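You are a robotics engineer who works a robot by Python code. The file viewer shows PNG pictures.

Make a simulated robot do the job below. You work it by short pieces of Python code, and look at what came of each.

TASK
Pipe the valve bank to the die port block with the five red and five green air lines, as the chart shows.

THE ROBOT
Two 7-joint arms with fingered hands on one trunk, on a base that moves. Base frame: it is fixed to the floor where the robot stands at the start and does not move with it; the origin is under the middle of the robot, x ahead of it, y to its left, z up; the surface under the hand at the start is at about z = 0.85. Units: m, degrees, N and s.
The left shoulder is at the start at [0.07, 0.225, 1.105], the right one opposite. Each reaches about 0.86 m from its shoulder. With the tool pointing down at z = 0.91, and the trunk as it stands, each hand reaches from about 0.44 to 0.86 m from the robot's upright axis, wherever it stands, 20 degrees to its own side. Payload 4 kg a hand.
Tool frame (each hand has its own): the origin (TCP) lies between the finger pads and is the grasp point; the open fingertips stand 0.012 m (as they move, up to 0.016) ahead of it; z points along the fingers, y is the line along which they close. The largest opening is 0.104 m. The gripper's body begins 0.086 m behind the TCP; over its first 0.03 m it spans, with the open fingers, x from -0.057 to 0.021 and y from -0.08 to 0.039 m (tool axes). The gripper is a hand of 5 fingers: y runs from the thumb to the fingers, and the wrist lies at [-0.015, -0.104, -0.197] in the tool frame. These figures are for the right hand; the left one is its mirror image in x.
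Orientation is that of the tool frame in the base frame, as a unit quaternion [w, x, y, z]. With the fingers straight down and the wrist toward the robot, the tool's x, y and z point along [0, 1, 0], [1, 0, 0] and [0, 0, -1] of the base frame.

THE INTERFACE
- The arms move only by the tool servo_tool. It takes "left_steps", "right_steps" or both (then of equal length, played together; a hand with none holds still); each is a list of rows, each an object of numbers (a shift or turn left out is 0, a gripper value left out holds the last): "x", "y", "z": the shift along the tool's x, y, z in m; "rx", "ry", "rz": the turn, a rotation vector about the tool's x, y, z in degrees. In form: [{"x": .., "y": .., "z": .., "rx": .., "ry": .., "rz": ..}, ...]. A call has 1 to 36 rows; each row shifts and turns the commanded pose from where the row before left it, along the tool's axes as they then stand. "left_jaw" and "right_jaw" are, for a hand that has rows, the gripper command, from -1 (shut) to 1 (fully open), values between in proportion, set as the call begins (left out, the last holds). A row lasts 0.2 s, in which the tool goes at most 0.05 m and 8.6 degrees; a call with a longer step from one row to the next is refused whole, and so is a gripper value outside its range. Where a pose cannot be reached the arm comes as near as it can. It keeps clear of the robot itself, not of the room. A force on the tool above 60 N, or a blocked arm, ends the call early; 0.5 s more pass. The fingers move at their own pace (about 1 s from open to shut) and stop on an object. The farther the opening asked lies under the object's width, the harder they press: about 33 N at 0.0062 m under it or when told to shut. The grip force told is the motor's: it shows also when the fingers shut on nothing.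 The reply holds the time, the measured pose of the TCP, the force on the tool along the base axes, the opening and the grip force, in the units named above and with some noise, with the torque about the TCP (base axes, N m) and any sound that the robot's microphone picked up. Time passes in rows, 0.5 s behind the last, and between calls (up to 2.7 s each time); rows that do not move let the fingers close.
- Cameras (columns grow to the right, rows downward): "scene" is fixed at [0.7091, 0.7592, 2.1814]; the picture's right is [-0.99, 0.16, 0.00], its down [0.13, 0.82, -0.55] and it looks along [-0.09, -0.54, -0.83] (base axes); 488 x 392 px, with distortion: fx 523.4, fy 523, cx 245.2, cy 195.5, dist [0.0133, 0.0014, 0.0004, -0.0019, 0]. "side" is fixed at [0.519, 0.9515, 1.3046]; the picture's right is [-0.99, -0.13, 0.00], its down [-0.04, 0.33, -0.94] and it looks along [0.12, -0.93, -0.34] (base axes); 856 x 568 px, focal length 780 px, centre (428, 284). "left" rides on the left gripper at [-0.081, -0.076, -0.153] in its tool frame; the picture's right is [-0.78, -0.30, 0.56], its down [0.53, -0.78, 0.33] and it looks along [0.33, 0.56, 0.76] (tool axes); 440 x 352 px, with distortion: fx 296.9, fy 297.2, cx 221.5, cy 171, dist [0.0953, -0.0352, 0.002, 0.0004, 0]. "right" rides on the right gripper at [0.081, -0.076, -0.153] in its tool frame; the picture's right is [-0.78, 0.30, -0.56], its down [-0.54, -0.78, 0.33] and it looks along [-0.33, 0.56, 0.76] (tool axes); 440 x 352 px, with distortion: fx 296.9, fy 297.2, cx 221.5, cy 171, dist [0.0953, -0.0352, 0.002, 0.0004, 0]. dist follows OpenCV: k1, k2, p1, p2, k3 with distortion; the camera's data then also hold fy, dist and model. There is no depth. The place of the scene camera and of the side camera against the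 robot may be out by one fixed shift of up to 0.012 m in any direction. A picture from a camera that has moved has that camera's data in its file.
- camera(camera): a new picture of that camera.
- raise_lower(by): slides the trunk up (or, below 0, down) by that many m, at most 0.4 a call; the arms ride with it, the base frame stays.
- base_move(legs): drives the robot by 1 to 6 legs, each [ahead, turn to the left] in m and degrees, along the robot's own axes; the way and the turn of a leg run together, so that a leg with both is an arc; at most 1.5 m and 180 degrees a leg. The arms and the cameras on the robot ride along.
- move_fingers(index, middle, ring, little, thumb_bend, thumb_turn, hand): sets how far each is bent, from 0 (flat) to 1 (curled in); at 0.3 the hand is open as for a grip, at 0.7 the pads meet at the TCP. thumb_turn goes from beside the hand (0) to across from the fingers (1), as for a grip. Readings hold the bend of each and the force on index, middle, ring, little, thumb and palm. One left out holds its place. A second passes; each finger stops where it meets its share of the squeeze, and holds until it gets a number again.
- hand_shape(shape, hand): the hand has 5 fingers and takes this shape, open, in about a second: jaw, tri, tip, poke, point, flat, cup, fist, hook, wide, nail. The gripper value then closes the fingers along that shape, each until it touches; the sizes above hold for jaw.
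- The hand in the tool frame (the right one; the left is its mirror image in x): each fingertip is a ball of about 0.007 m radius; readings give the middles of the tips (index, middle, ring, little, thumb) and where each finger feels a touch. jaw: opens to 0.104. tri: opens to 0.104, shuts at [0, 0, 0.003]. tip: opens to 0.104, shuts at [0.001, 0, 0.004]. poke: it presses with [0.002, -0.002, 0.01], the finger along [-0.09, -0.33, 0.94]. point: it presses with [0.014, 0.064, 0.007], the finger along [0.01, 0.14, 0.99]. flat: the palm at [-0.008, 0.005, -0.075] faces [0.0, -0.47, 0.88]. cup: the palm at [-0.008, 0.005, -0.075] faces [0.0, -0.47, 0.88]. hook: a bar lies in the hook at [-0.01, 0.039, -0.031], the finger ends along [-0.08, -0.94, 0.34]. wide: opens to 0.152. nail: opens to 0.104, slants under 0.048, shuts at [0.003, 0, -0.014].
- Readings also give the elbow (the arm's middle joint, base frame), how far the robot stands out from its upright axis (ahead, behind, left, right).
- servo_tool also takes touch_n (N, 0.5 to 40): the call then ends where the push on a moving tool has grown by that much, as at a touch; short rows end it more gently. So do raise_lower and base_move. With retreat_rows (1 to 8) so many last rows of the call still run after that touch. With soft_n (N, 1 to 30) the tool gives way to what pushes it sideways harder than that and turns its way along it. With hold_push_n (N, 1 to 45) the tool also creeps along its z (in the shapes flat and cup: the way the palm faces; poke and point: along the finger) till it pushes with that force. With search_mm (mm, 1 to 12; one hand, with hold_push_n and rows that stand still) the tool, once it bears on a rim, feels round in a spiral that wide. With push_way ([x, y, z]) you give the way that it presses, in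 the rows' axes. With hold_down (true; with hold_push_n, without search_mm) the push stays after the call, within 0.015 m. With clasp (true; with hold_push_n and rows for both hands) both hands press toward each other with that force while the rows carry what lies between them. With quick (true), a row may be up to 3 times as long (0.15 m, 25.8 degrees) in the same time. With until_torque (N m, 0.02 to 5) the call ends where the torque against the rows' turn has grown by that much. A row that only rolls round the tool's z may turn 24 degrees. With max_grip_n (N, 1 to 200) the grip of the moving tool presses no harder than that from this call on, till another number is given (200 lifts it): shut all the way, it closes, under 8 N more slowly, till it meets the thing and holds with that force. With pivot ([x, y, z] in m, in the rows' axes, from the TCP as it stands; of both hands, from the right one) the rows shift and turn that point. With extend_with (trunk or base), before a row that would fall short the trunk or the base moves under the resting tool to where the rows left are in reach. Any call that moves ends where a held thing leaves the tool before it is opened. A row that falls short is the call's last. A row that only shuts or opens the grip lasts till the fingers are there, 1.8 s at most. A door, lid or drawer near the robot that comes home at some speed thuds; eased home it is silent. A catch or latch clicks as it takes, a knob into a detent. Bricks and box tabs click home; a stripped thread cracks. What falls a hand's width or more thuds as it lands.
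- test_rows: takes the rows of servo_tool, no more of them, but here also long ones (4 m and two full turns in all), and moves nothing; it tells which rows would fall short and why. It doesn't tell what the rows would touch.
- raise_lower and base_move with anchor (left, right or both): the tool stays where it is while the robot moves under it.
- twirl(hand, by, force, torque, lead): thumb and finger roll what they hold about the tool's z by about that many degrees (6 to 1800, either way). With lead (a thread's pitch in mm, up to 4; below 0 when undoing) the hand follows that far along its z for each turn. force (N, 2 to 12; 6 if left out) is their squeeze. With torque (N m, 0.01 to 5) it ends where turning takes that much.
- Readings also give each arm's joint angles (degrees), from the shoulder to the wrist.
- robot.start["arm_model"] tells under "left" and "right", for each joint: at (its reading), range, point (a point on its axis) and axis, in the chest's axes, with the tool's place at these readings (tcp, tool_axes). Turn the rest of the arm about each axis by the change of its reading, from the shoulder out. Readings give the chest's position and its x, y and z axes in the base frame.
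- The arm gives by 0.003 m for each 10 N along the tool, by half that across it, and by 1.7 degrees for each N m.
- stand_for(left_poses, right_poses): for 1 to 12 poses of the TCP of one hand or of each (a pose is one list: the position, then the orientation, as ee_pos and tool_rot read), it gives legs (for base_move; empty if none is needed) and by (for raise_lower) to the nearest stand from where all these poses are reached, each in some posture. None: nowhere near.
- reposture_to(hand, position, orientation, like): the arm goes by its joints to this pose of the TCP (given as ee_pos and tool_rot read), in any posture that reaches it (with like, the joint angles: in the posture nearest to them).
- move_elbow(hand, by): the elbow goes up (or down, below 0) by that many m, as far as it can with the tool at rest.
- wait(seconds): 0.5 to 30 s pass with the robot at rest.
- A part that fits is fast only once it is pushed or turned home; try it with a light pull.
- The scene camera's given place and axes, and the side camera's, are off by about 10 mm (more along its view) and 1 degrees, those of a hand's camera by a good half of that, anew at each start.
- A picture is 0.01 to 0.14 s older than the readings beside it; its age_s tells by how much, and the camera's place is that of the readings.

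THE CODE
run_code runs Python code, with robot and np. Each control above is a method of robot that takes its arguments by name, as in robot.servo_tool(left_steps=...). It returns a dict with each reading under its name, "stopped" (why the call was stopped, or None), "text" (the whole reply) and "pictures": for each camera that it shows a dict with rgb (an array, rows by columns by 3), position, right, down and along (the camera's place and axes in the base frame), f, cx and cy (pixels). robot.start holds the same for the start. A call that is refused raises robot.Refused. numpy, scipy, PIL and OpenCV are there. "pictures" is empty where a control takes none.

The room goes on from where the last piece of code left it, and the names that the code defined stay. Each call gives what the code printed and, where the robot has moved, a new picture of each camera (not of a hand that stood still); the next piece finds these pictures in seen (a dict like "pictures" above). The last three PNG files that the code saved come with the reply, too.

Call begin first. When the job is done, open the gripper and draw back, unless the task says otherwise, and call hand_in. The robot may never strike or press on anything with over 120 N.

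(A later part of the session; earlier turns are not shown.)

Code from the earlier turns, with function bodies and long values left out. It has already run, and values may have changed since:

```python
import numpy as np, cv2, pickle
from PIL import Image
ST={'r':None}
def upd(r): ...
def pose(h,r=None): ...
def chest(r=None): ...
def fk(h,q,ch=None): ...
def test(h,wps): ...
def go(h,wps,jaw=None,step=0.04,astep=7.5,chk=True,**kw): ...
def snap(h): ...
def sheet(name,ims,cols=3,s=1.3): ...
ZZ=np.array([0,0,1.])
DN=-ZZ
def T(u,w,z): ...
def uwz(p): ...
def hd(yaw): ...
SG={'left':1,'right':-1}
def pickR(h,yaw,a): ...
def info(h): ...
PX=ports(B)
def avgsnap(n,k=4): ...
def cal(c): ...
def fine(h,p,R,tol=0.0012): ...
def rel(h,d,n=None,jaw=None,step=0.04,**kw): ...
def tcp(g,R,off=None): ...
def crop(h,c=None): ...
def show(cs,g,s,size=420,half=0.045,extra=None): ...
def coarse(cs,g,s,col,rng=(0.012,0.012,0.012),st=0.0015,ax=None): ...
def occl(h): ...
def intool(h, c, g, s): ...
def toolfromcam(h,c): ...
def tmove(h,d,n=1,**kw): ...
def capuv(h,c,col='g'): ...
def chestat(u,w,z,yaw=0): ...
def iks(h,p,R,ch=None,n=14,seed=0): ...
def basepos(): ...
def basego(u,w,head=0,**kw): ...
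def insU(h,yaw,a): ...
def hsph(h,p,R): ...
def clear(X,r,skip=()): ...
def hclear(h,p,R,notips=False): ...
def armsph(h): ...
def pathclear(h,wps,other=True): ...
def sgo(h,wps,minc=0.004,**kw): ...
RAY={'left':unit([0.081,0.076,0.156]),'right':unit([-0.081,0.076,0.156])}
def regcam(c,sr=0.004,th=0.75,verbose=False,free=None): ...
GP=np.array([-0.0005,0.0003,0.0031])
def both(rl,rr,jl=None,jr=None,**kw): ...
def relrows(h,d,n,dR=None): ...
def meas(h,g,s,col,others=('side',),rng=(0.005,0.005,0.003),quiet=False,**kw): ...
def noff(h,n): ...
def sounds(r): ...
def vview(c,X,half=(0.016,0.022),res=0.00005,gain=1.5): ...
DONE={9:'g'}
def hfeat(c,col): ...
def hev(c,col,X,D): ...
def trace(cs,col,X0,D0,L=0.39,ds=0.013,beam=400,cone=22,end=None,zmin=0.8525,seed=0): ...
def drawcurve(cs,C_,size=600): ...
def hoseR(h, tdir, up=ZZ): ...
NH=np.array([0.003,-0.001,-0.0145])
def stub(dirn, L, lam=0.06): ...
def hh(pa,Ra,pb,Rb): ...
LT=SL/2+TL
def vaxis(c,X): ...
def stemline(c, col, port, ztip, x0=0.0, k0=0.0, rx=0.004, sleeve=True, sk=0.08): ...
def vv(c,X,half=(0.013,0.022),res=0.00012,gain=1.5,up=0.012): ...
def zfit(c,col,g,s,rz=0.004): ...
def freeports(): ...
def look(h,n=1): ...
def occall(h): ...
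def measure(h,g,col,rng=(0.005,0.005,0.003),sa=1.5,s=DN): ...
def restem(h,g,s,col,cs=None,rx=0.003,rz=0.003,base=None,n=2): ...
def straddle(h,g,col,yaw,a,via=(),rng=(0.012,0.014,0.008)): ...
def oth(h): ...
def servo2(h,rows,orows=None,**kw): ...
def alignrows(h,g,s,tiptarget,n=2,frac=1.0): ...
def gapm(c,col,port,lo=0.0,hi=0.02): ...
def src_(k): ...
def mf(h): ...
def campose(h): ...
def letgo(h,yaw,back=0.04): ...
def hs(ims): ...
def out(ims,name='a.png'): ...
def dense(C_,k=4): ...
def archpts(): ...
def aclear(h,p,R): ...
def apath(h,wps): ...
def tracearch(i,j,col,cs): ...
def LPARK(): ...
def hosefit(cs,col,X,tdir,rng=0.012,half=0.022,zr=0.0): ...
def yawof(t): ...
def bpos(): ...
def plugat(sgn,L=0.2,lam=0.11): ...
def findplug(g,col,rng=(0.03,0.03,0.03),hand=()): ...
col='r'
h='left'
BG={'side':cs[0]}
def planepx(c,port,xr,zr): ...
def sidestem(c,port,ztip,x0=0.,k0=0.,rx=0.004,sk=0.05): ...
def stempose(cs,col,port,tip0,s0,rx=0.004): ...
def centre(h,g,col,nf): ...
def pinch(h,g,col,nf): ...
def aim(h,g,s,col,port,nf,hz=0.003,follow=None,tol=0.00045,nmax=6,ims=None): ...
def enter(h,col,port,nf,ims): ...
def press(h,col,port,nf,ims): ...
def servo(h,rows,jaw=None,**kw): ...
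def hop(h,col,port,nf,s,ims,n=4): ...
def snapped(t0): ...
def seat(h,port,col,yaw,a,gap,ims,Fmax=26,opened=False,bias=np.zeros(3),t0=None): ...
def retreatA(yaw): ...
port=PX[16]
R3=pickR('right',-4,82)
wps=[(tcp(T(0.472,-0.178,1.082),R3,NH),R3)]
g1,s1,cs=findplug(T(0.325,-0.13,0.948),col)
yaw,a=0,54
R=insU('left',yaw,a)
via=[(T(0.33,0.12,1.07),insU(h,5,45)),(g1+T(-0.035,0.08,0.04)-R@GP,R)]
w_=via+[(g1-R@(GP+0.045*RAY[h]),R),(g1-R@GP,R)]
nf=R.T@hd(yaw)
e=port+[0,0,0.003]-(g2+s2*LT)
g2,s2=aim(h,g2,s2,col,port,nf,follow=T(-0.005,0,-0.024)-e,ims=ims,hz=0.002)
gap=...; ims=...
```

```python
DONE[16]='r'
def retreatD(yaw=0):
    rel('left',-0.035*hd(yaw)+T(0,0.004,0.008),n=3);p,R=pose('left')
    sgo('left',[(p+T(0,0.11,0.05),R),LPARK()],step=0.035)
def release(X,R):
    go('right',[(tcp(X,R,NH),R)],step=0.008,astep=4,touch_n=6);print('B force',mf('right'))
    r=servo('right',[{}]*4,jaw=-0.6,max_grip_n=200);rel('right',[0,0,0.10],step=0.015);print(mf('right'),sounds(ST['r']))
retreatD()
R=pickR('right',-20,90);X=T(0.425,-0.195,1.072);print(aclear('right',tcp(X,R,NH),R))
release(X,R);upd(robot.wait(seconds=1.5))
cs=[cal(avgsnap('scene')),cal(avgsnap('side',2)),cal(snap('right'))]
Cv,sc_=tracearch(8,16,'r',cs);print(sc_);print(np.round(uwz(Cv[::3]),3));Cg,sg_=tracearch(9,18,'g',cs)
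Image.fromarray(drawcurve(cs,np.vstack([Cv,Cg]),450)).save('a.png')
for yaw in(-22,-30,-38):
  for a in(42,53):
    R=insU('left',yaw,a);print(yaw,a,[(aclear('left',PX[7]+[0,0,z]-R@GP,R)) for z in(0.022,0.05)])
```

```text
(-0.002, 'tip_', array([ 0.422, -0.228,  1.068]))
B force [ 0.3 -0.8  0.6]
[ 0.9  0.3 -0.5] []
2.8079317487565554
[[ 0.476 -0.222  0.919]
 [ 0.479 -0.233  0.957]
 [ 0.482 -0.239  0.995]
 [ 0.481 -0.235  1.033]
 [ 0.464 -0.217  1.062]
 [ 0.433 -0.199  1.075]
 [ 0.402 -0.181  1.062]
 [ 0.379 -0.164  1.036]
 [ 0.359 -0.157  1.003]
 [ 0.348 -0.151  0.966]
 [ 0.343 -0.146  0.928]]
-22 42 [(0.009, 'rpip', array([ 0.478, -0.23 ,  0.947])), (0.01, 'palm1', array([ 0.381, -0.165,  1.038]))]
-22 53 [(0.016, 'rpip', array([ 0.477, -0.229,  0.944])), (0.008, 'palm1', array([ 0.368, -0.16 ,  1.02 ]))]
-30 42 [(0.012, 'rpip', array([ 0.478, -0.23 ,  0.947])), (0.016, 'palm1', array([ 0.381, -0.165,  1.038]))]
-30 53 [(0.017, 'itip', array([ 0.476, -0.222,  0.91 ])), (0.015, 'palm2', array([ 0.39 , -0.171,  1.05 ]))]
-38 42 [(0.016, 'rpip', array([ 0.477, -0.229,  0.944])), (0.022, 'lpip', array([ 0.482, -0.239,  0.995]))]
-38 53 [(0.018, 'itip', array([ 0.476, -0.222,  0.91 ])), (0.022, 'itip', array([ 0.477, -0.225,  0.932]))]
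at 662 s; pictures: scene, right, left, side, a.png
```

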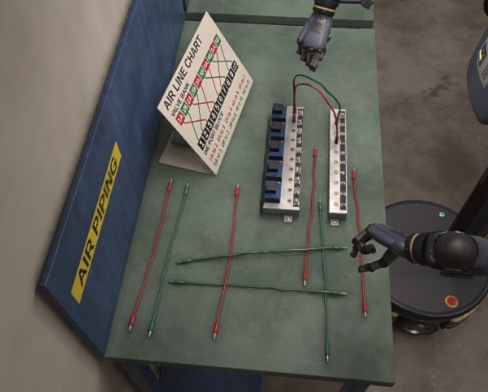

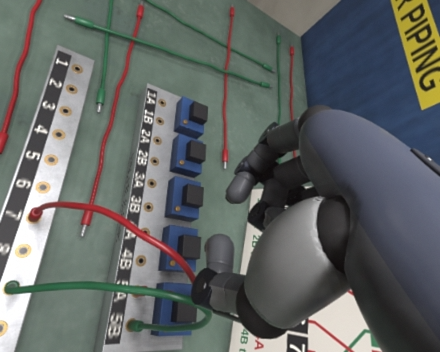

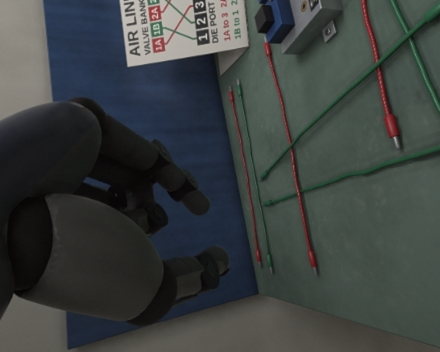

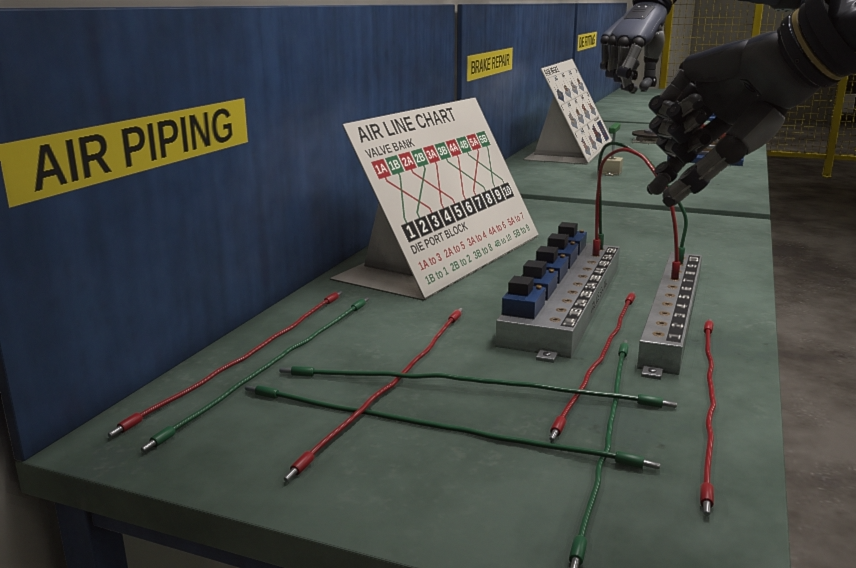

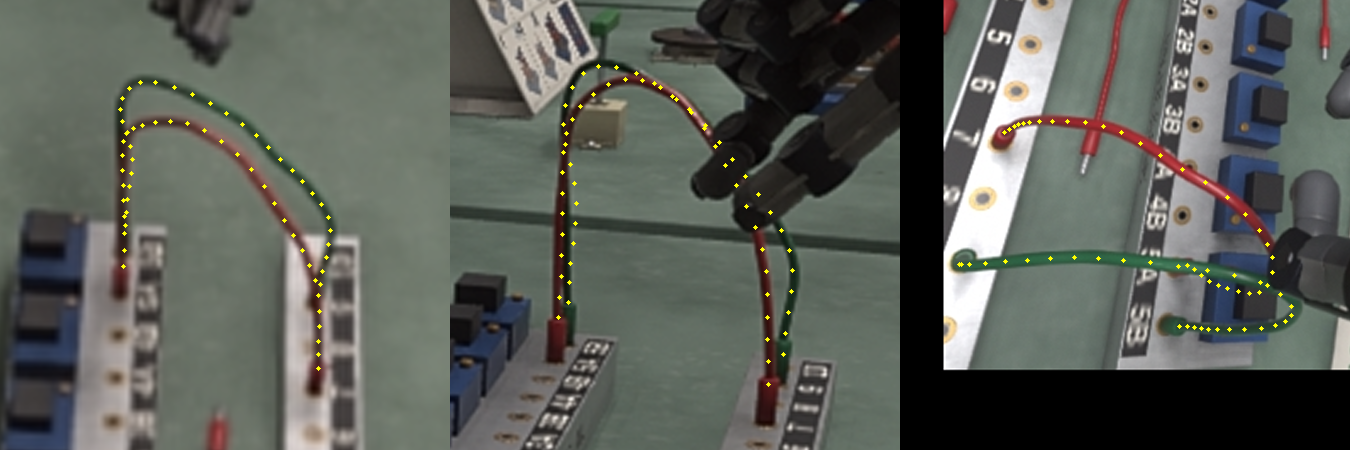

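```python
lib20=r'''
def sweep(legs,carry=False):
    b,th=basepos();S=[];r=ST['r']
    for h in('left','right'):
        X,rr=armsph(h);e=np.array(r[h+'_elbow']);sh=chest()[0]+hd(th)*0.07+hd(th+90)*0.225*SG[h]
        S+=[np.c_[X,rr],np.c_[e+(sh-e)*np.linspace(0,1,4)[:,None],[0.06]*4]]
    if carry: S.append(np.array([np.r_[plugat(sg,0.21,0.115)+DN*0.02,0.03] for sg in(-1,1)]))
    S=np.vstack(S);loc=(S[:,:3]-T(b[0],b[1],0))@np.array([hd(th),hd(th+90),ZZ]).T;A=archpts();best=(9,);b=b.copy()
    for L,a in legs:
        n=int(max(abs(L)/0.02,abs(a)/3))+1
        for i in range(n):
            th+=a/n/2;b+=L/n*np.array([np.cos(np.radians(th)),np.sin(np.radians(th))]);th+=a/n/2
            X=T(b[0],b[1],0)+loc@np.array([hd(th),hd(th+90),ZZ]);c=clear(X,S[:,3]);d=(np.linalg.norm(X[:,None]-A[None],axis=2)-S[:,3:]).min()
            if c[0]<best[0]: best=c
            if d<best[0]: best=(round(float(d),3),'arch')
    return best
def drive(u,w,head=0,carry=False,minc=0.03):
    b,th=basepos();d=np.array([u,w])-b;L=np.linalg.norm(d);a=np.degrees(np.arctan2(d[1],d[0]))
    if abs(a)>90: a=a-180*np.sign(a);L=-L
    legs=[[0,float(a-th)],[float(L),0],[0,float(head-a)]];c=sweep(legs,carry);print('sweep',c)
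    if c[0]<minc: raise RuntimeError('sweep')
    r=upd(robot.base_move(legs=legs));print('base',np.round(legs,2).tolist(),basepos(),r['stopped'],sounds(r));return r
def RTRAV(ey=-70,z=1.31):
    b,th=basepos();R=pickR('right',ey,90);return tcp(T(b[0]+0.56,b[1]-0.05,z),R,NH),R
'''
open('lib20.py','w').write(lib20);exec(lib20)
R=pickR('right',10,90);p=tcp(T(0.543,0.237,0.853),R)
for bu,bw in((-0.094,0.1),(-0.094,0.2),(-0.094,0.3),(-0.05,0.2)):
    o=iks('right',p,R,chestat(bu,bw,1.345));print(bu,bw,[(round(t[0]),np.round(t[1])) for t in o[:1]])
print(test('right',[RTRAV(-30,1.25)])[:200]);print(test('right',[RTRAV(-70,1.31)])[:200])
sgo('right',[RTRAV(-30,1.25)]);info('right');info('left')
print(sweep([[0,90],[0.38,0],[0,-90]]),sweep([[0,-90],[-0.38,0],[0,90]]))
print([ (k,v) for k,v in ST['r'].items() if 'trunk' in k or 'stands' in k])
```

```text
-0.094 0.1 []
-0.094 0.2 []
-0.094 0.3 []
-0.05 0.2 []
every row is in reach
right fingertips at the last pose, as now bent (base frame): [[0.426, -0.255, 1.25], [0.419, -0.279, 1.284], [0.429, -0.292, 1.291], [0.436, -0.3, 1.298], [0.401, -0.282, 1.251]]
every row is in reach
right fingertips at the last pose, as now bent (base frame): [[0.431, -0.266, 1.31], [0.411, -0.28, 1.344], [0.409, -0.296, 1.351], [0.41, -0.307, 1.358], [0.395, -0.271, 1.311]]
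right uwz [ 0.4675 -0.1597  1.2358] q [95.1, 33.5, -81.6, 92.1, 95.5, -64.3, -1.2] elb [ 0.2533 -0.5082  1.3733] F [0.7, -0.4, 0.8] w 0.0219 ff [0.0, 0.0, 0.0, 0.0, 0.0, 0.0] chest [-0.0964 -0.1103  1.3438]
left uwz [0.3255 0.3877 1.1478] q [-43.2, 58.6, 57.3, 114.5, 97.0, -60.5, -83.8] elb [-0.1192  0.4042  1.221 ] F [0.7, -0.9, 0.0] w 0.0217 ff [0.0, 0.0, 0.0, 0.1, 0.1, 0.0] chest [-0.0964 -0.1103  1.3438]
(0.161, 'arch') (0.063, 'arch')
[('trunk travel left (down, up)', [-0.841, 0.099]), ('stands out', [0.631, 0.27, 0.604, 0.46])]
at 663 s; pictures: scene, right, side
```

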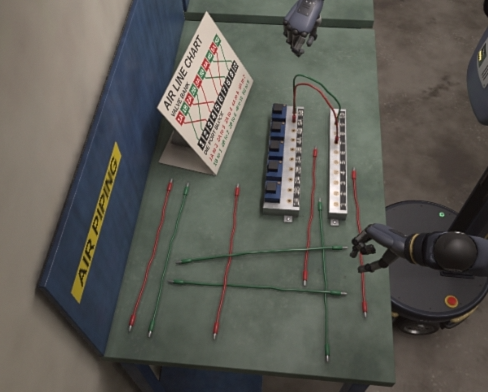

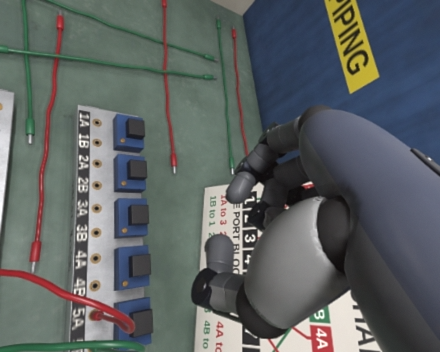

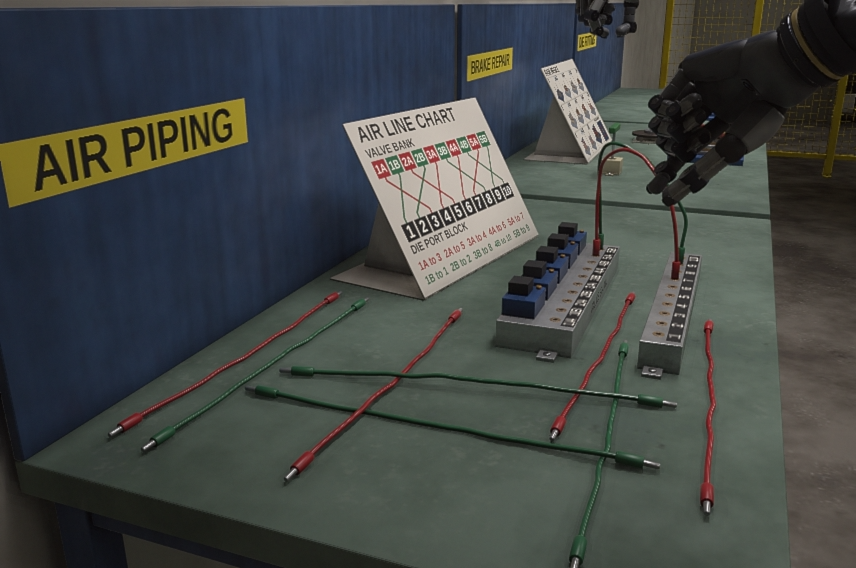

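```python
def armclear(pts):
    sh,e,w=pts[1],pts[3],pts[5];X=np.vstack([sh+(e-sh)*np.linspace(0,1,8)[:,None],e+(w-e)*np.linspace(0,1,8)[:,None]]);A=archpts()
    return round(float(np.linalg.norm(X[:,None]-A[None],axis=2).min()-0.06),3)
def curarm(h):
    q=ST['r'][h+'_joint angles'];return armclear(fk(h,q)[2])
def reach(h,p,R,bu,bw,hh_,cz):
    o=iks(h,p,R,chestat(bu,bw,cz,hh_),n=8);return [(round(t[0]),armclear(t[2]),np.round(t[1]).astype(int).tolist()) for t in o[:2]]
for bw in(-0.11,0.0):
  for hh_ in(35,50,65):
    for cz in(1.345,1.25):
        print(bw,hh_,cz,reach('right',p,R,-0.094,bw,hh_,cz))
```

```text
-0.11 35 1.345 []
-0.11 35 1.25 []
-0.11 50 1.345 []
-0.11 50 1.25 [(44, 0.028, [61, 33, -69, 46, 100, -50, -54]), (44, 0.015, [56, 31, -54, 46, 87, -56, -53])]
-0.11 65 1.345 [(44, 0.092, [44, 48, -64, 46, 114, -39, -65]), (44, 0.069, [36, 44, -42, 46, 96, -46, -63])]
-0.11 65 1.25 [(63, 0.01, [38, 55, -44, 65, 92, -51, -46]), (61, 0.033, [48, 59, -63, 65, 103, -43, -47])]
0.0 35 1.345 [(13, 0.144, [57, 10, -52, 15, 93, -55, -84]), (12, 0.154, [63, 11, -106, 14, -32, 49, 91])]
0.0 35 1.25 [(46, 0.027, [56, 25, -57, 48, 87, -60, -59]), (46, 0.041, [64, 27, -76, 48, 104, -52, -59])]
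0.0 50 1.345 [(49, 0.07, [39, 39, -46, 51, 92, -50, -66]), (49, 0.098, [49, 44, -73, 51, 113, -41, -69])]
0.0 50 1.25 [(59, 0.036, [55, 54, -72, 69, 105, -45, -52]), (59, 0.007, [42, 49, -47, 69, 89, -56, -50])]
0.0 65 1.345 [(58, 0.089, [17, 60, -36, 65, 106, -41, -65]), (53, 0.1, [20, 62, -44, 65, 111, -38, -66])]
0.0 65 1.25 [(58, 0.049, [18, 72, -37, 80, 106, -42, -52]), (46, 0.082, [38, 77, -65, 80, 118, -35, -56])]
at 663 s; pictures: none, as the robot has not moved
```

```python
lib21=r'''
def turn(head,carry=False,minc=0.03):
    b,th=basepos();legs=[[0,float(head-th)]];c=sweep(legs,carry)
    if c[0]<minc: print(c);raise RuntimeError('sweep')
    r=upd(robot.base_move(legs=legs));print('turn',c,basepos(),r['stopped'],sounds(r));return r
def hover(X,ey,col,via=()):
    R=pickR('right',ey,90);wps=list(via)+[(tcp(X+[0,0,0.16],R),R),(tcp(X+[0,0,0.05],R),R)];print(apath('right',wps))
    sgo('right',wps,jaw=-0.55,step=0.035);fine('right',*wps[-1],0.002);print('arm clearance',curarm('right'))
    c=regcam(cal(snap('right')),free=freeports());d=cal(avgsnap('side',2));sc=cal(avgsnap('scene',2))
    X1,t1,s1=hosefit([c],col,X,hd(ey));X2,t2,s2=hosefit([d],col,X,hd(ey));X3,t3,s3=hosefit([c,d],col,X1,t1,0.004,zr=0.006)
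    print(uwz(X1),round(yawof(t1),1),round(s1,2),'| side',uwz(X2),round(yawof(t2),1),round(s2,2),'| both',uwz(X3),round(s3,2))
    Image.fromarray(drawcurve([c,d],X1+np.linspace(-0.04,0.04,9)[:,None]*t1,450)).save('a.png');return X1,t1
def nailpick(X,t):
    h='right';R=pickR(h,yawof(t),90);Xh=np.array([X[0],X[1],0.853])
    go(h,[(tcp(Xh+[0,0,0.014],R),R)],step=0.012,jaw=-0.66);fine(h,tcp(Xh+[0,0,0.014],R),R,0.0008);ims=[crop(h)]
    r=rel(h,[0,0,-0.022],n=9,touch_n=2)
    r=servo(h,[{}]*3,hold_push_n=3);print('down',uwz(bpos()),mf(h));ims.append(crop(h))
    r=servo(h,[{}]*7,jaw=-1,max_grip_n=5,hold_push_n=3);ims.append(crop(h))
    r=rel(h,[0,0,0.025],n=3);r=servo(h,[{}]*2,jaw=-1,max_grip_n=8);print(r['right_grip_width'],mf(h),sounds(r));ims.append(crop(h))
    sheet('a.png',ims,4,2.5)
'''
open('lib21.py','w').write(lib21);exec(lib21)
turn(68);col='g'
R=pickR('right',20,90)
X1,t1=hover(T(0.543,0.2385,0.853),10,col,via=[(T(0.40,0.30,1.15),R)]);info('right')
```

```text
turn (0.162, 'arch') (array([-0.0955, -0.1111]), 67.6211980975926) None []
(0.292, 'cam', array([ 0.379, -0.164,  1.036]))
arm clearance 0.129
[0.542  0.2444 0.853 ] 12.0 0.61 | side [0.5451 0.2267 0.853 ] 24.0 0.29 | both [0.5414 0.2472 0.847 ] 0.34
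right uwz [0.5449 0.2389 0.888 ] q [52.8, 60.2, -80.1, 59.0, 122.0, -34.9, -59.4] elb [ 0.4517 -0.1021  1.2371] F [1.0, -0.2, 0.5] w 0.0236 ff [0.0, 0.0, 0.0, 0.0, 0.1, 0.1] chest [-0.0967 -0.1128  1.3436]
at 672 s; pictures: scene, right, left, side, a.png
```

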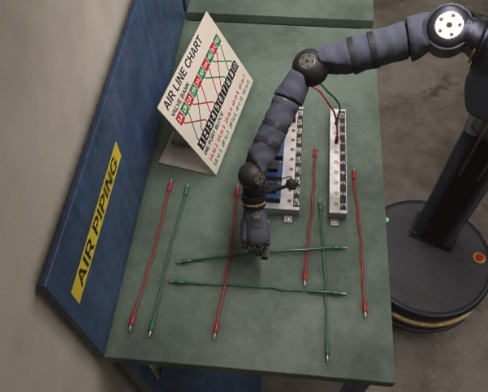

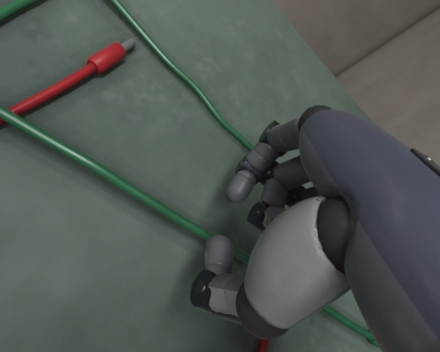

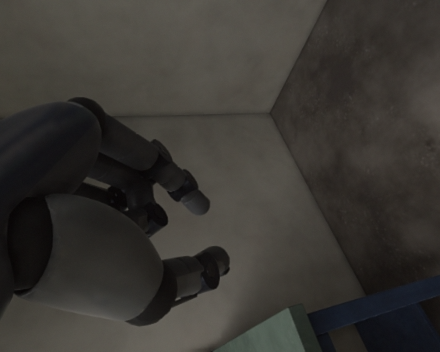

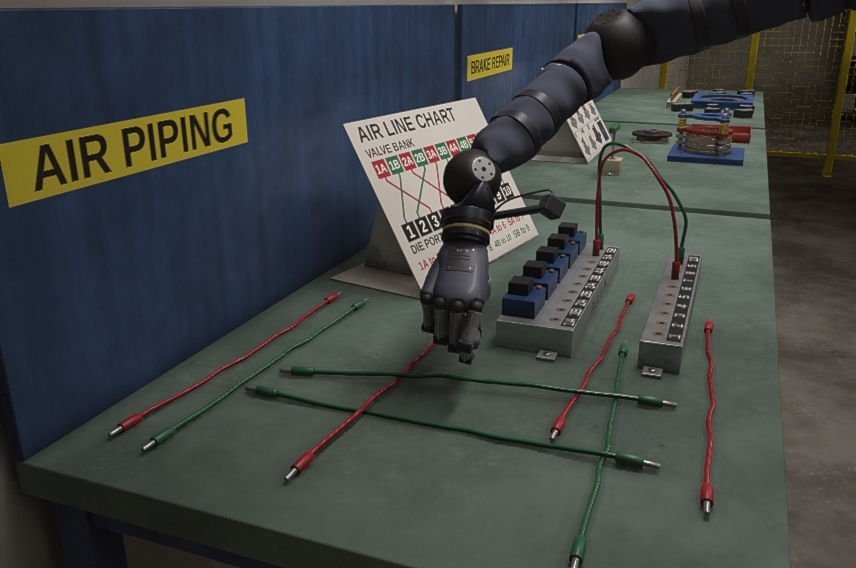

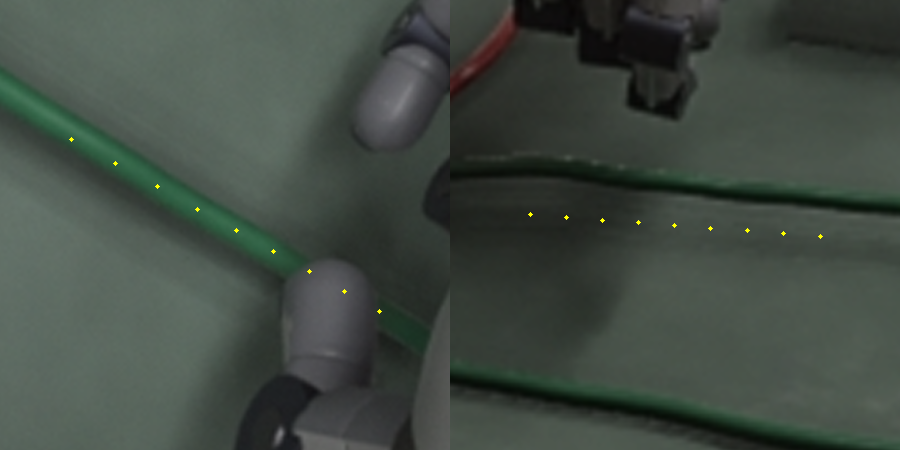

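```python
c=regcam(cal(snap('right')),free=freeports());d=cal(avgsnap('side',3));sc=cal(avgsnap('scene',3))
X3,t3,s3=hosefit([c,d],col,T(0.543,0.239,0.859),hd(11),0.008,zr=0.008);print(uwz(X3),yawof(t3),s3)
Image.fromarray(drawcurve([c,d,sc],X3+np.linspace(-0.04,0.04,9)[:,None]*t3,450)).save('a.png')
```

```text
[0.5429 0.2397 0.8635] 9.0 0.7727051377296448
at 672 s; pictures: a.png
```

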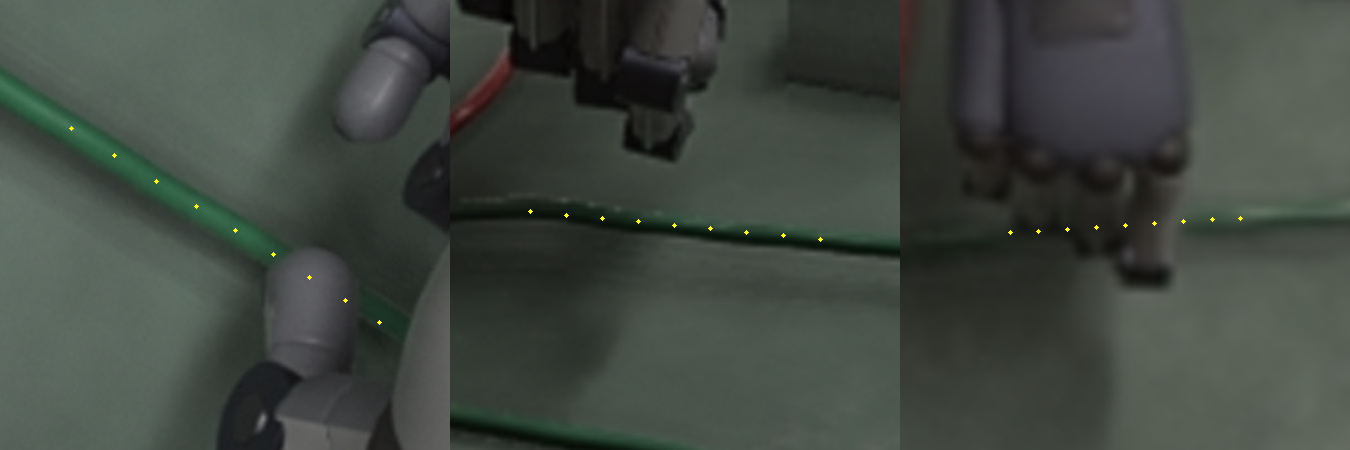

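```python
def airpick(X,t):
    h='right';R=pickR(h,yawof(t),90);p=tcp(X+[0,0,0.001],R,NH)
    go(h,[(p+[0,0,0.014],R)],step=0.012,jaw=-0.62);rel(h,p-pose(h)[0],n=3);fine(h,p,R,0.0008);ims=[crop(h)];print(mf(h))
    r=servo(h,[{}]*7,jaw=-1,max_grip_n=8);ims.append(crop(h));print(r['right_grip_width'],r['right_finger forces'],mf(h))
    r=rel(h,[0,0,0.025],n=3);print(r['right_grip_width'],mf(h),sounds(r));ims.append(crop(h));sheet('a.png',ims,4,2.5)
airpick(X3,t3)
```

```text
[ 0.2 -0.1 -0.4]
0.0 [0.0, 0.0, 0.0, 0.0, 0.0, 0.0] [0.14 0.01 0.17]
0.0 [-0.1  0.6 -0.4] []
at 680 s; pictures: scene, right, side, a.png
```

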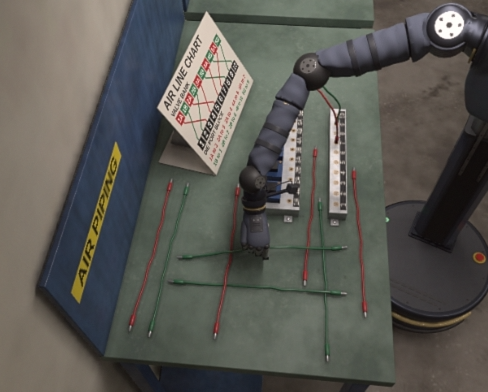

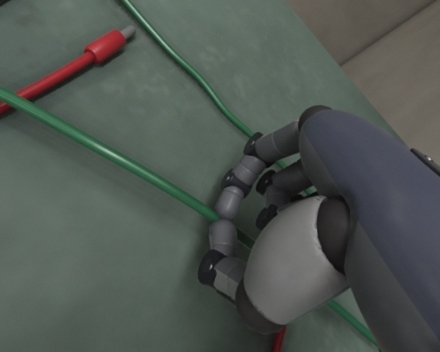

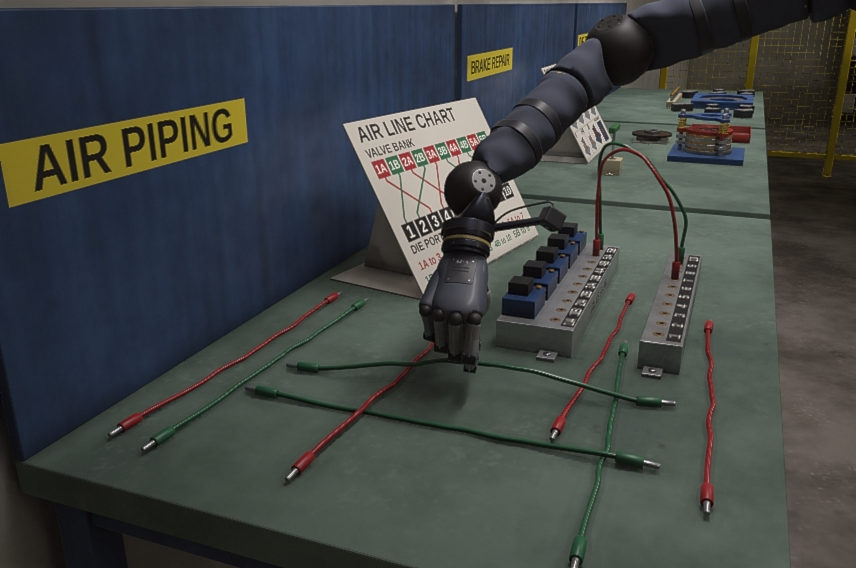

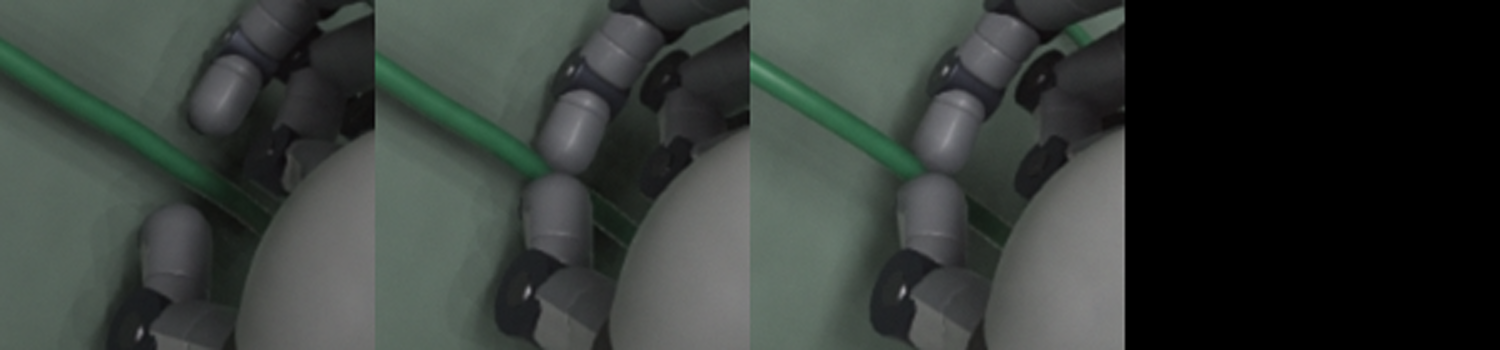

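```python
def liftline(z=1.15,d=np.zeros(3)):
    r=rel('right',[0,0,0.08],step=0.012);r=rel('right',d+[0,0,z-bpos()[2]],step=0.016);print('lifted',mf('right'),sounds(r),curarm('right'))
def aturn(head):
    b,th=basepos();r=upd(robot.base_move(legs=[[0,float(head-th)]],anchor='right'));print('aturn',basepos(),r['stopped'],sounds(r),uwz(bpos()),curarm('right'))
liftline(1.17)
R=pickR('right',-45,90);sgo('right',[(tcp(T(0.50,0.12,1.17),R,NH),R)],step=0.012,astep=3);info('right')
aturn(0);info('right');info('left')
```

```text
lifted [ 0.5  0.  -0.9] [] 0.207
right uwz [0.502  0.1164 1.1571] q [78.3, 97.6, -77.3, 122.8, 62.3, -66.2, 54.5] elb [ 0.4332 -0.274   1.355 ] F [-0.7, 0.5, -0.9] w 0.0 ff [0.0, 0.0, 0.0, 0.1, 0.0, 0.0] chest [-0.0969 -0.1114  1.3424]
aturn (array([-0.0981, -0.1113]), 1.5211980975925936) None [] [0.4934 0.1339 1.1697] 0.222
right uwz [0.4963 0.1326 1.1552] q [87.1, -13.7, -82.3, 51.8, 68.5, -60.2, 23.6] elb [ 0.2905 -0.2298  1.3317] F [-0.9, 0.2, -0.1] w 0.0 ff [0.0, 0.1, 0.0, 0.0, 0.1, 0.0] chest [-0.0968 -0.1108  1.3428]
left uwz [0.3045 0.404  1.1479] q [-42.5, 58.5, 57.3, 114.2, 96.9, -61.4, -83.8] elb [-0.1396  0.4055  1.2205] F [0.1, -0.3, 0.1] w 0.0217 ff [0.1, 0.0, 0.0, 0.0, 0.1, 0.0] chest [-0.0968 -0.1108  1.3428]
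at 700 s; pictures: scene, right, left, side
```

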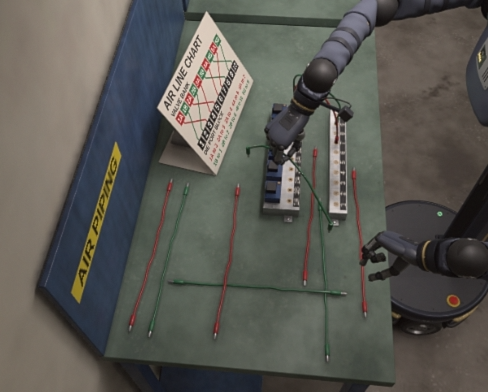

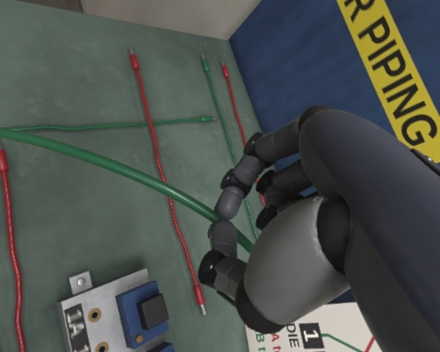

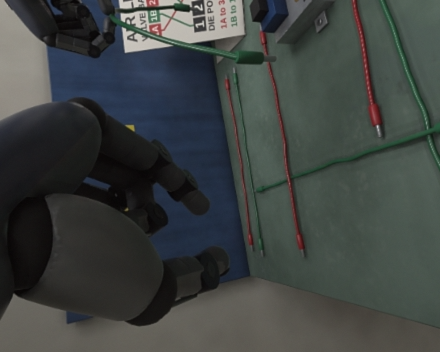

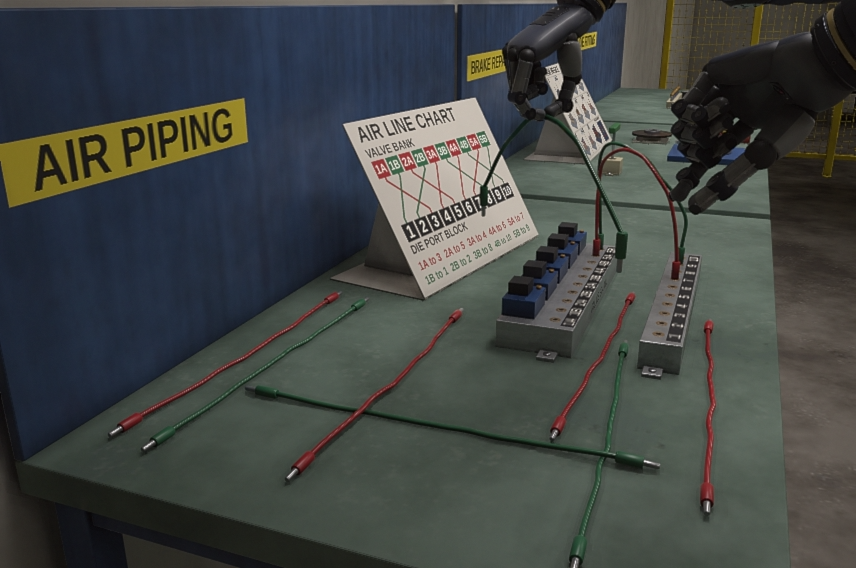

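```python
def stageV(port,col,ey=-110):
    BG['side']=cal(avgsnap('side',4))
    R=pickR('right',ey,115);X=port+T(0,0.06,0.10)-stub(-R[:,0],0.205,0.118)
    wps=[(tcp(X+T(0,0.04,0.015),R,NH),R),(tcp(X,R,NH),R)];print(apath('right',wps))
    sgo('right',wps,step=0.012,astep=3);upd(robot.wait(seconds=2.5));ims=[]
    for sgn in(1,-1):
        g0=plugat(sgn,0.205,0.118);g1,s1,cs=findplug(g0,col,(0.035,0.035,0.03));print(sgn,uwz(g0),uwz(g1),round(s1,2),uwz(g1-bpos()),'chord %.3f'%np.linalg.norm(g1+ZZ*0.014-bpos()));ims.append(show(cs,g1,DN,300,0.06))
    out(ims);return g1,s1
port=PX[7];g1,s1=stageV(port,col);info('right')
```

```text
(0.16, 'lpip', array([ 0.439, -0.202,  1.074]))
1 [0.575  0.149  1.0636] [0.585  0.1525 1.0926] 0.9 [ 0.0701  0.1678 -0.0624] chord 0.188
-1 [ 0.4752 -0.1238  0.9775] [ 0.4652 -0.1173  0.986 ] 0.46 [-0.0497 -0.102  -0.169 ] chord 0.192
right uwz [ 0.517  -0.0125  1.1406] q [82.0, 10.7, -85.2, 88.6, 40.7, -78.4, 110.5] elb [ 0.3038 -0.3715  1.2998] F [-0.2, -1.1, 0.2] w 0.0 ff [0.1, 0.0, 0.0, 0.0, 0.0, 0.0] chest [-0.0968 -0.111   1.3431]
at 710 s; pictures: scene, right, side, a.png
```

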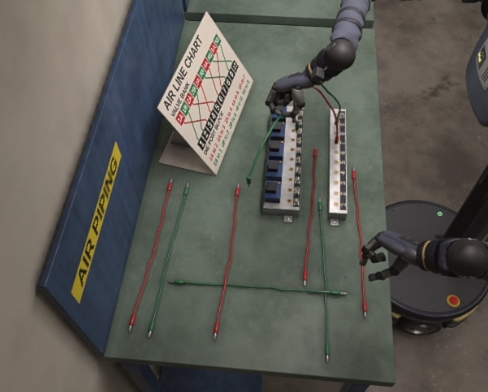

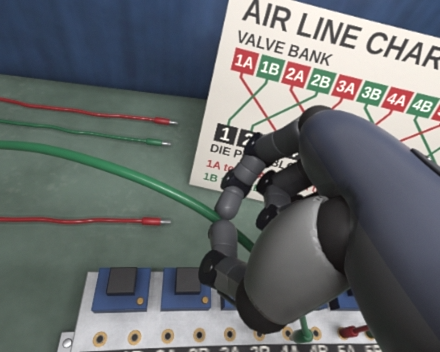

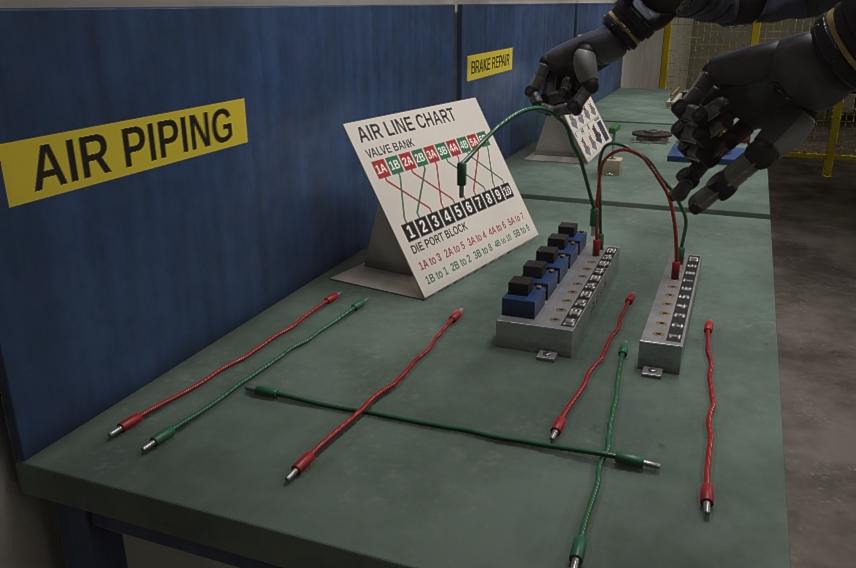

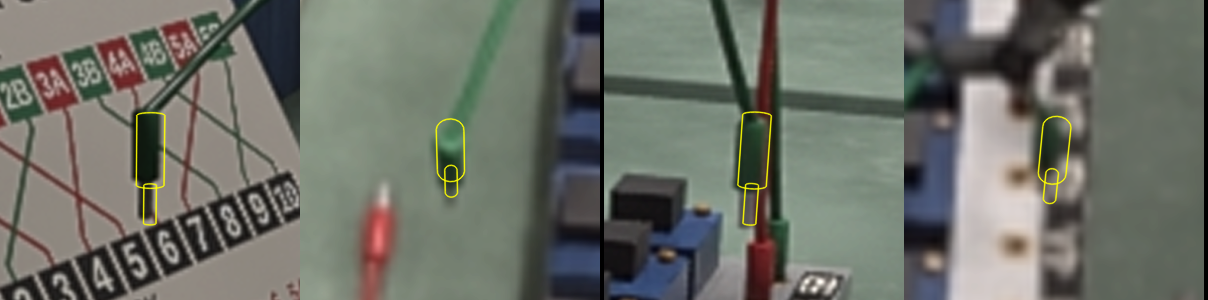

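```python
def straddle(h,g,col,yaw,a,via=(),rng=(0.012,0.014,0.008)):
    R=insU(h,yaw,a);nf=R.T@hd(yaw);p=g-R@(GP+0.045*RAY[h]);print('  arch clearance',apath(h,list(via)+[(p,R),(g-R@GP,R)]))
    sgo(h,list(via)+[(p,R)],jaw=-0.55,step=0.025,astep=7);fine(h,p,R,0.002)
    g1,s2,gt,st_,cs,sc1=measure(h,g,col,rng);ims=[show(cs,g1,s2,300,0.04)]
    g2,s2,cs,q=restem(h,g1,DN,col,cs=cs);print('  restem',uwz(g2),q)
    if sc1<0.45 or np.linalg.norm(g2-g1)>0.004:
        Image.fromarray(ims[0]).save('a.png');raise RuntimeError('plug not sure')
    gt,st_=intool(h,cs[0],g2,DN)
    tmove(h,gt-GP-0.022*nf,3);tmove(h,0.022*nf,3)
    g3,s2,gt,st_,cs=centre(h,g2,col,nf)
    ims.append(show(cs,g3,s2,300,0.04))
    if np.linalg.norm(g3-g2)>0.0025: out(ims);raise RuntimeError('plug moved')
    return g3,s2,gt,st_,ims
def approachV(port,g1,col,yaw,a=52):
    gt_=port+T(0.001,0.008,0.05);rel('right',gt_-g1,step=0.008);R=insU('left',yaw,a)
    via=[(port+T(-0.10,0.32,0.16),insU('left',-5,48)),(gt_+T(-0.03,0.10,0.025)-R@GP,R)]
    return straddle('left',gt_,col,yaw,a,via=via)
h='left';yaw,a=-27,52;nf=insU(h,yaw,a).T@hd(yaw)
g2,s2,gt,st_,ims=approachV(port,g1,col,yaw,a);out(ims)
```

```text
arch clearance (0.012, 'mmcp', array([ 0.37 , -0.16 ,  1.023]))
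  t 719.4 sleeve [ 0.481  -0.1823  0.9365] [-0.0139  0.0306] tool [0.0198 0.023  0.0477] 0.46 [125, 41] 0.88
  restem [ 0.4803 -0.1813  0.9374] [(1.1, -0.04, 3.014), (-0.1, -0.01, 0.031)]
  t 721.6 sleeve [ 0.4812 -0.1827  0.9371] [-0.004  -0.0225] n,y,s: 0.0008 -0.0012 0.0005 [(-0.75, 0.02, 3.019), (0.4, 0.0, 0.031)]
  t 722.0 sleeve [ 0.481  -0.1825  0.9375] [-0.0021 -0.0113] n,y,s: 0.0007 0.0005 -0.0014 [(-0.2, 0.01, 2.924), (-0.2, 0.0, 0.026)]
  t 722.7 sleeve [ 0.4811 -0.1827  0.9372] [-0.0042 -0.0225] n,y,s: -0.0009 0.0004 0.0005 [(-0.6, 0.02, 2.956), (-0.2, 0.0, 0.031)]
  t 723.3 sleeve [ 0.4811 -0.1826  0.9368] [-0.0041 -0.0225] n,y,s: 0.0002 -0.0001 0.0007 [(-0.45, 0.02, 2.996), (-0.2, 0.0, 0.029)]
at 723 s; pictures: scene, right, left, side, a.png
```

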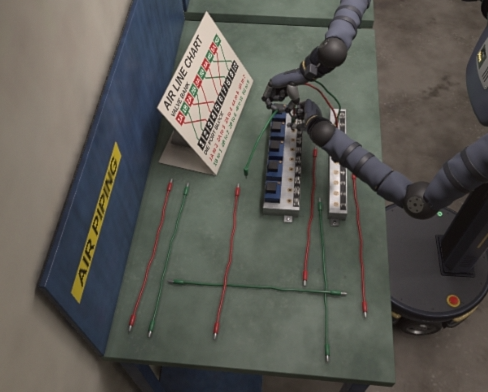

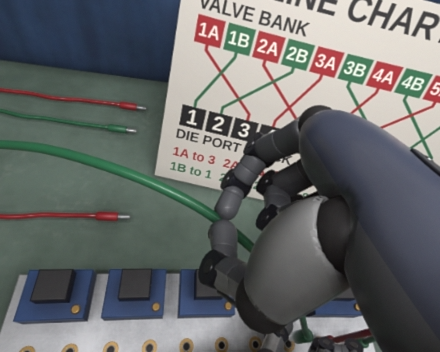

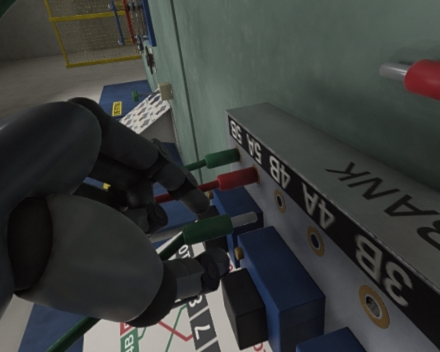

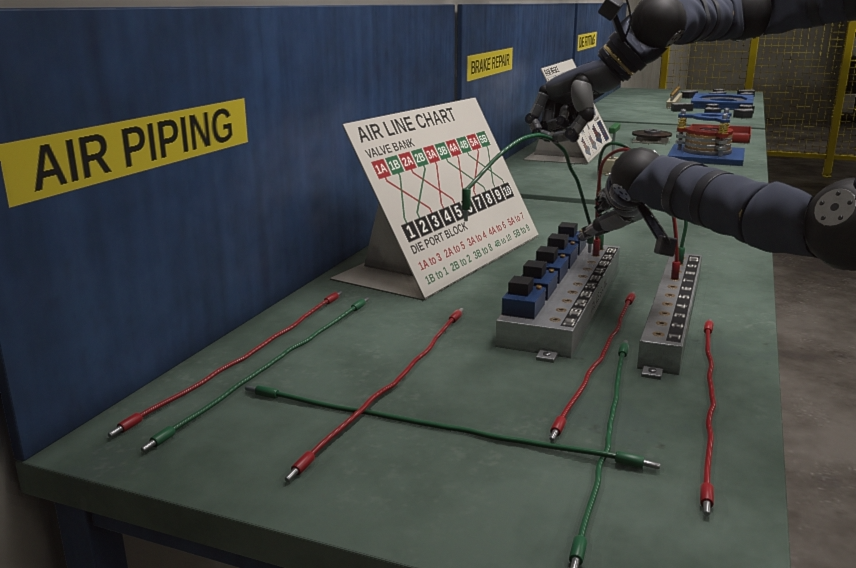

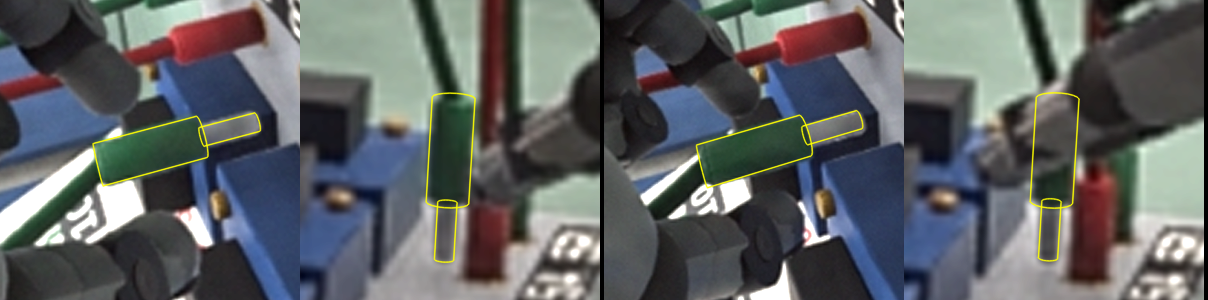

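```python
lib22=r'''
def insert(port,col,g,yaw,a,bmove,sa=42,syaw=None,bseat=None):
    h='left';nf=insU(h,yaw,a).T@hd(yaw);t0=ST['r']['time_s'];ims=[]
    try:
        g,s=pinch(h,g,col,nf);e=port+[0,0,0.002]-(g+s*LT)
        g,s=aim(h,g,s,col,port,nf,follow=bmove(e)-e,ims=ims,hz=0.002,nmax=4,tol=0.0006)
        p,R=pose(h);cl=hclear(h,p+[0,0,-0.014],R,True);print('  clear',cl,aclear(h,p,R))
        if cl[0]<0.003: raise RuntimeError('hand clearance')
        gap=enter(h,col,port,nf,ims)
        if gap>=0.0128: gap=hop(h,col,port,nf,s,ims,4)
        if gap>=0.0128: raise RuntimeError('not entered')
        gap=press(h,col,port,nf,ims)
    finally:
        if ims: out(ims[-8:],'b.png')
    if gap>0.0095: raise RuntimeError('not pressed')
    if bseat is not None: rel('right',bseat,n=2)
    ims=[];ok,gap=seat(h,port,col,yaw if syaw is None else syaw,sa,gap,ims,t0=t0);out(ims);return ok,gap
'''
open('lib22.py','w').write(lib22);exec(lib22)
ok,gap=insert(port,col,g2,yaw,a,lambda e:e+T(-0.003,-0.012,-0.008),syaw=-30)
```

```text
pinched t 725.3 [4.4, 0.1, 0.0, 0.1, 4.4, 0.0] 0.0088 noff -0.0009 [ 0.4805 -0.1825  0.9374] [-0.0075  0.1261] [(1.75, -0.08, 2.318), (-0.2, 0.01, 0.026)]
  t 726.3 tip [-0.08 -1.35  2.68] s [-0.008 -0.008] noff -0.0004 [(-0.9, 0.02, 2.411), (-0.3, -0.0, 0.049)]
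  t 728.1 tip [ 0.01 -0.61  2.94] s [ 0.016 -0.046] noff -0.0008 [(-0.37, 0.02, 2.334), (-0.09, -0.01, 0.049)]
  t 728.6 tip [ 0.26 -0.51  2.44] s [ 0.016 -0.046] noff -0.0007 [(-0.11, 0.02, 2.433), (0.17, -0.01, 0.045)]
  clear (0.0103, 'die', 'cam') (0.017, 'itip', array([ 0.476, -0.222,  0.919]))
STOPPED: stopped in row 8 (left hand): the force on the tool changed by as much as was asked; the comman
  enter t 730.6 gap 0.0112 [ 0.8 -0.6  1.3] -0.0007
  press 732.1 gap 0.0080 [0.32 0.2  3.89] [11.5, 0.1, 0.1, 0.0, 11.6, 0.0] 0.0 []
  press 732.8 gap 0.0056 [0.26 0.26 3.94] [11.6, 0.1, 0.0, 0.0, 11.7, 0.1] -0.0006 []
  shoulder err [ 0.1 -0.1 -0.6] shut [2.9, 0.0, 0.0, 0.0, 1.5, 0.1] 0.0008 [0.28 0.34 0.99] noff -0.0004
   738.2 [ 0.  -0.1 38. ] gap 0.0072 [0.3 0.8 7.4] [4.4, 0.0, 0.1, 0.1, 3.5, 0.0] 0.0005 []
   738.9 [ 0.6 -0.  36.1] gap 0.0058 [ 0.5  1.8 12.1] [4.8, 0.0, 0.1, 0.1, 4.6, 0.0] 0.0005 []
   739.6 [ 0.8  0.3 34.8] gap 0.0050 [ 0.2  1.7 15. ] [5.9, 0.0, 0.1, 0.0, 5.2, 0.0] 0.0005 []
   740.3 [ 0.8  0.6 31.3] gap 0.0026 [-0.3  2.5 14.6] [5.8, 0.1, 0.1, 0.0, 4.0, 0.1] 0.0005 ['heard: snap']
  seat True gap 0.0020
at 743 s; pictures: scene, right, left, side, b.png, a.png
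```

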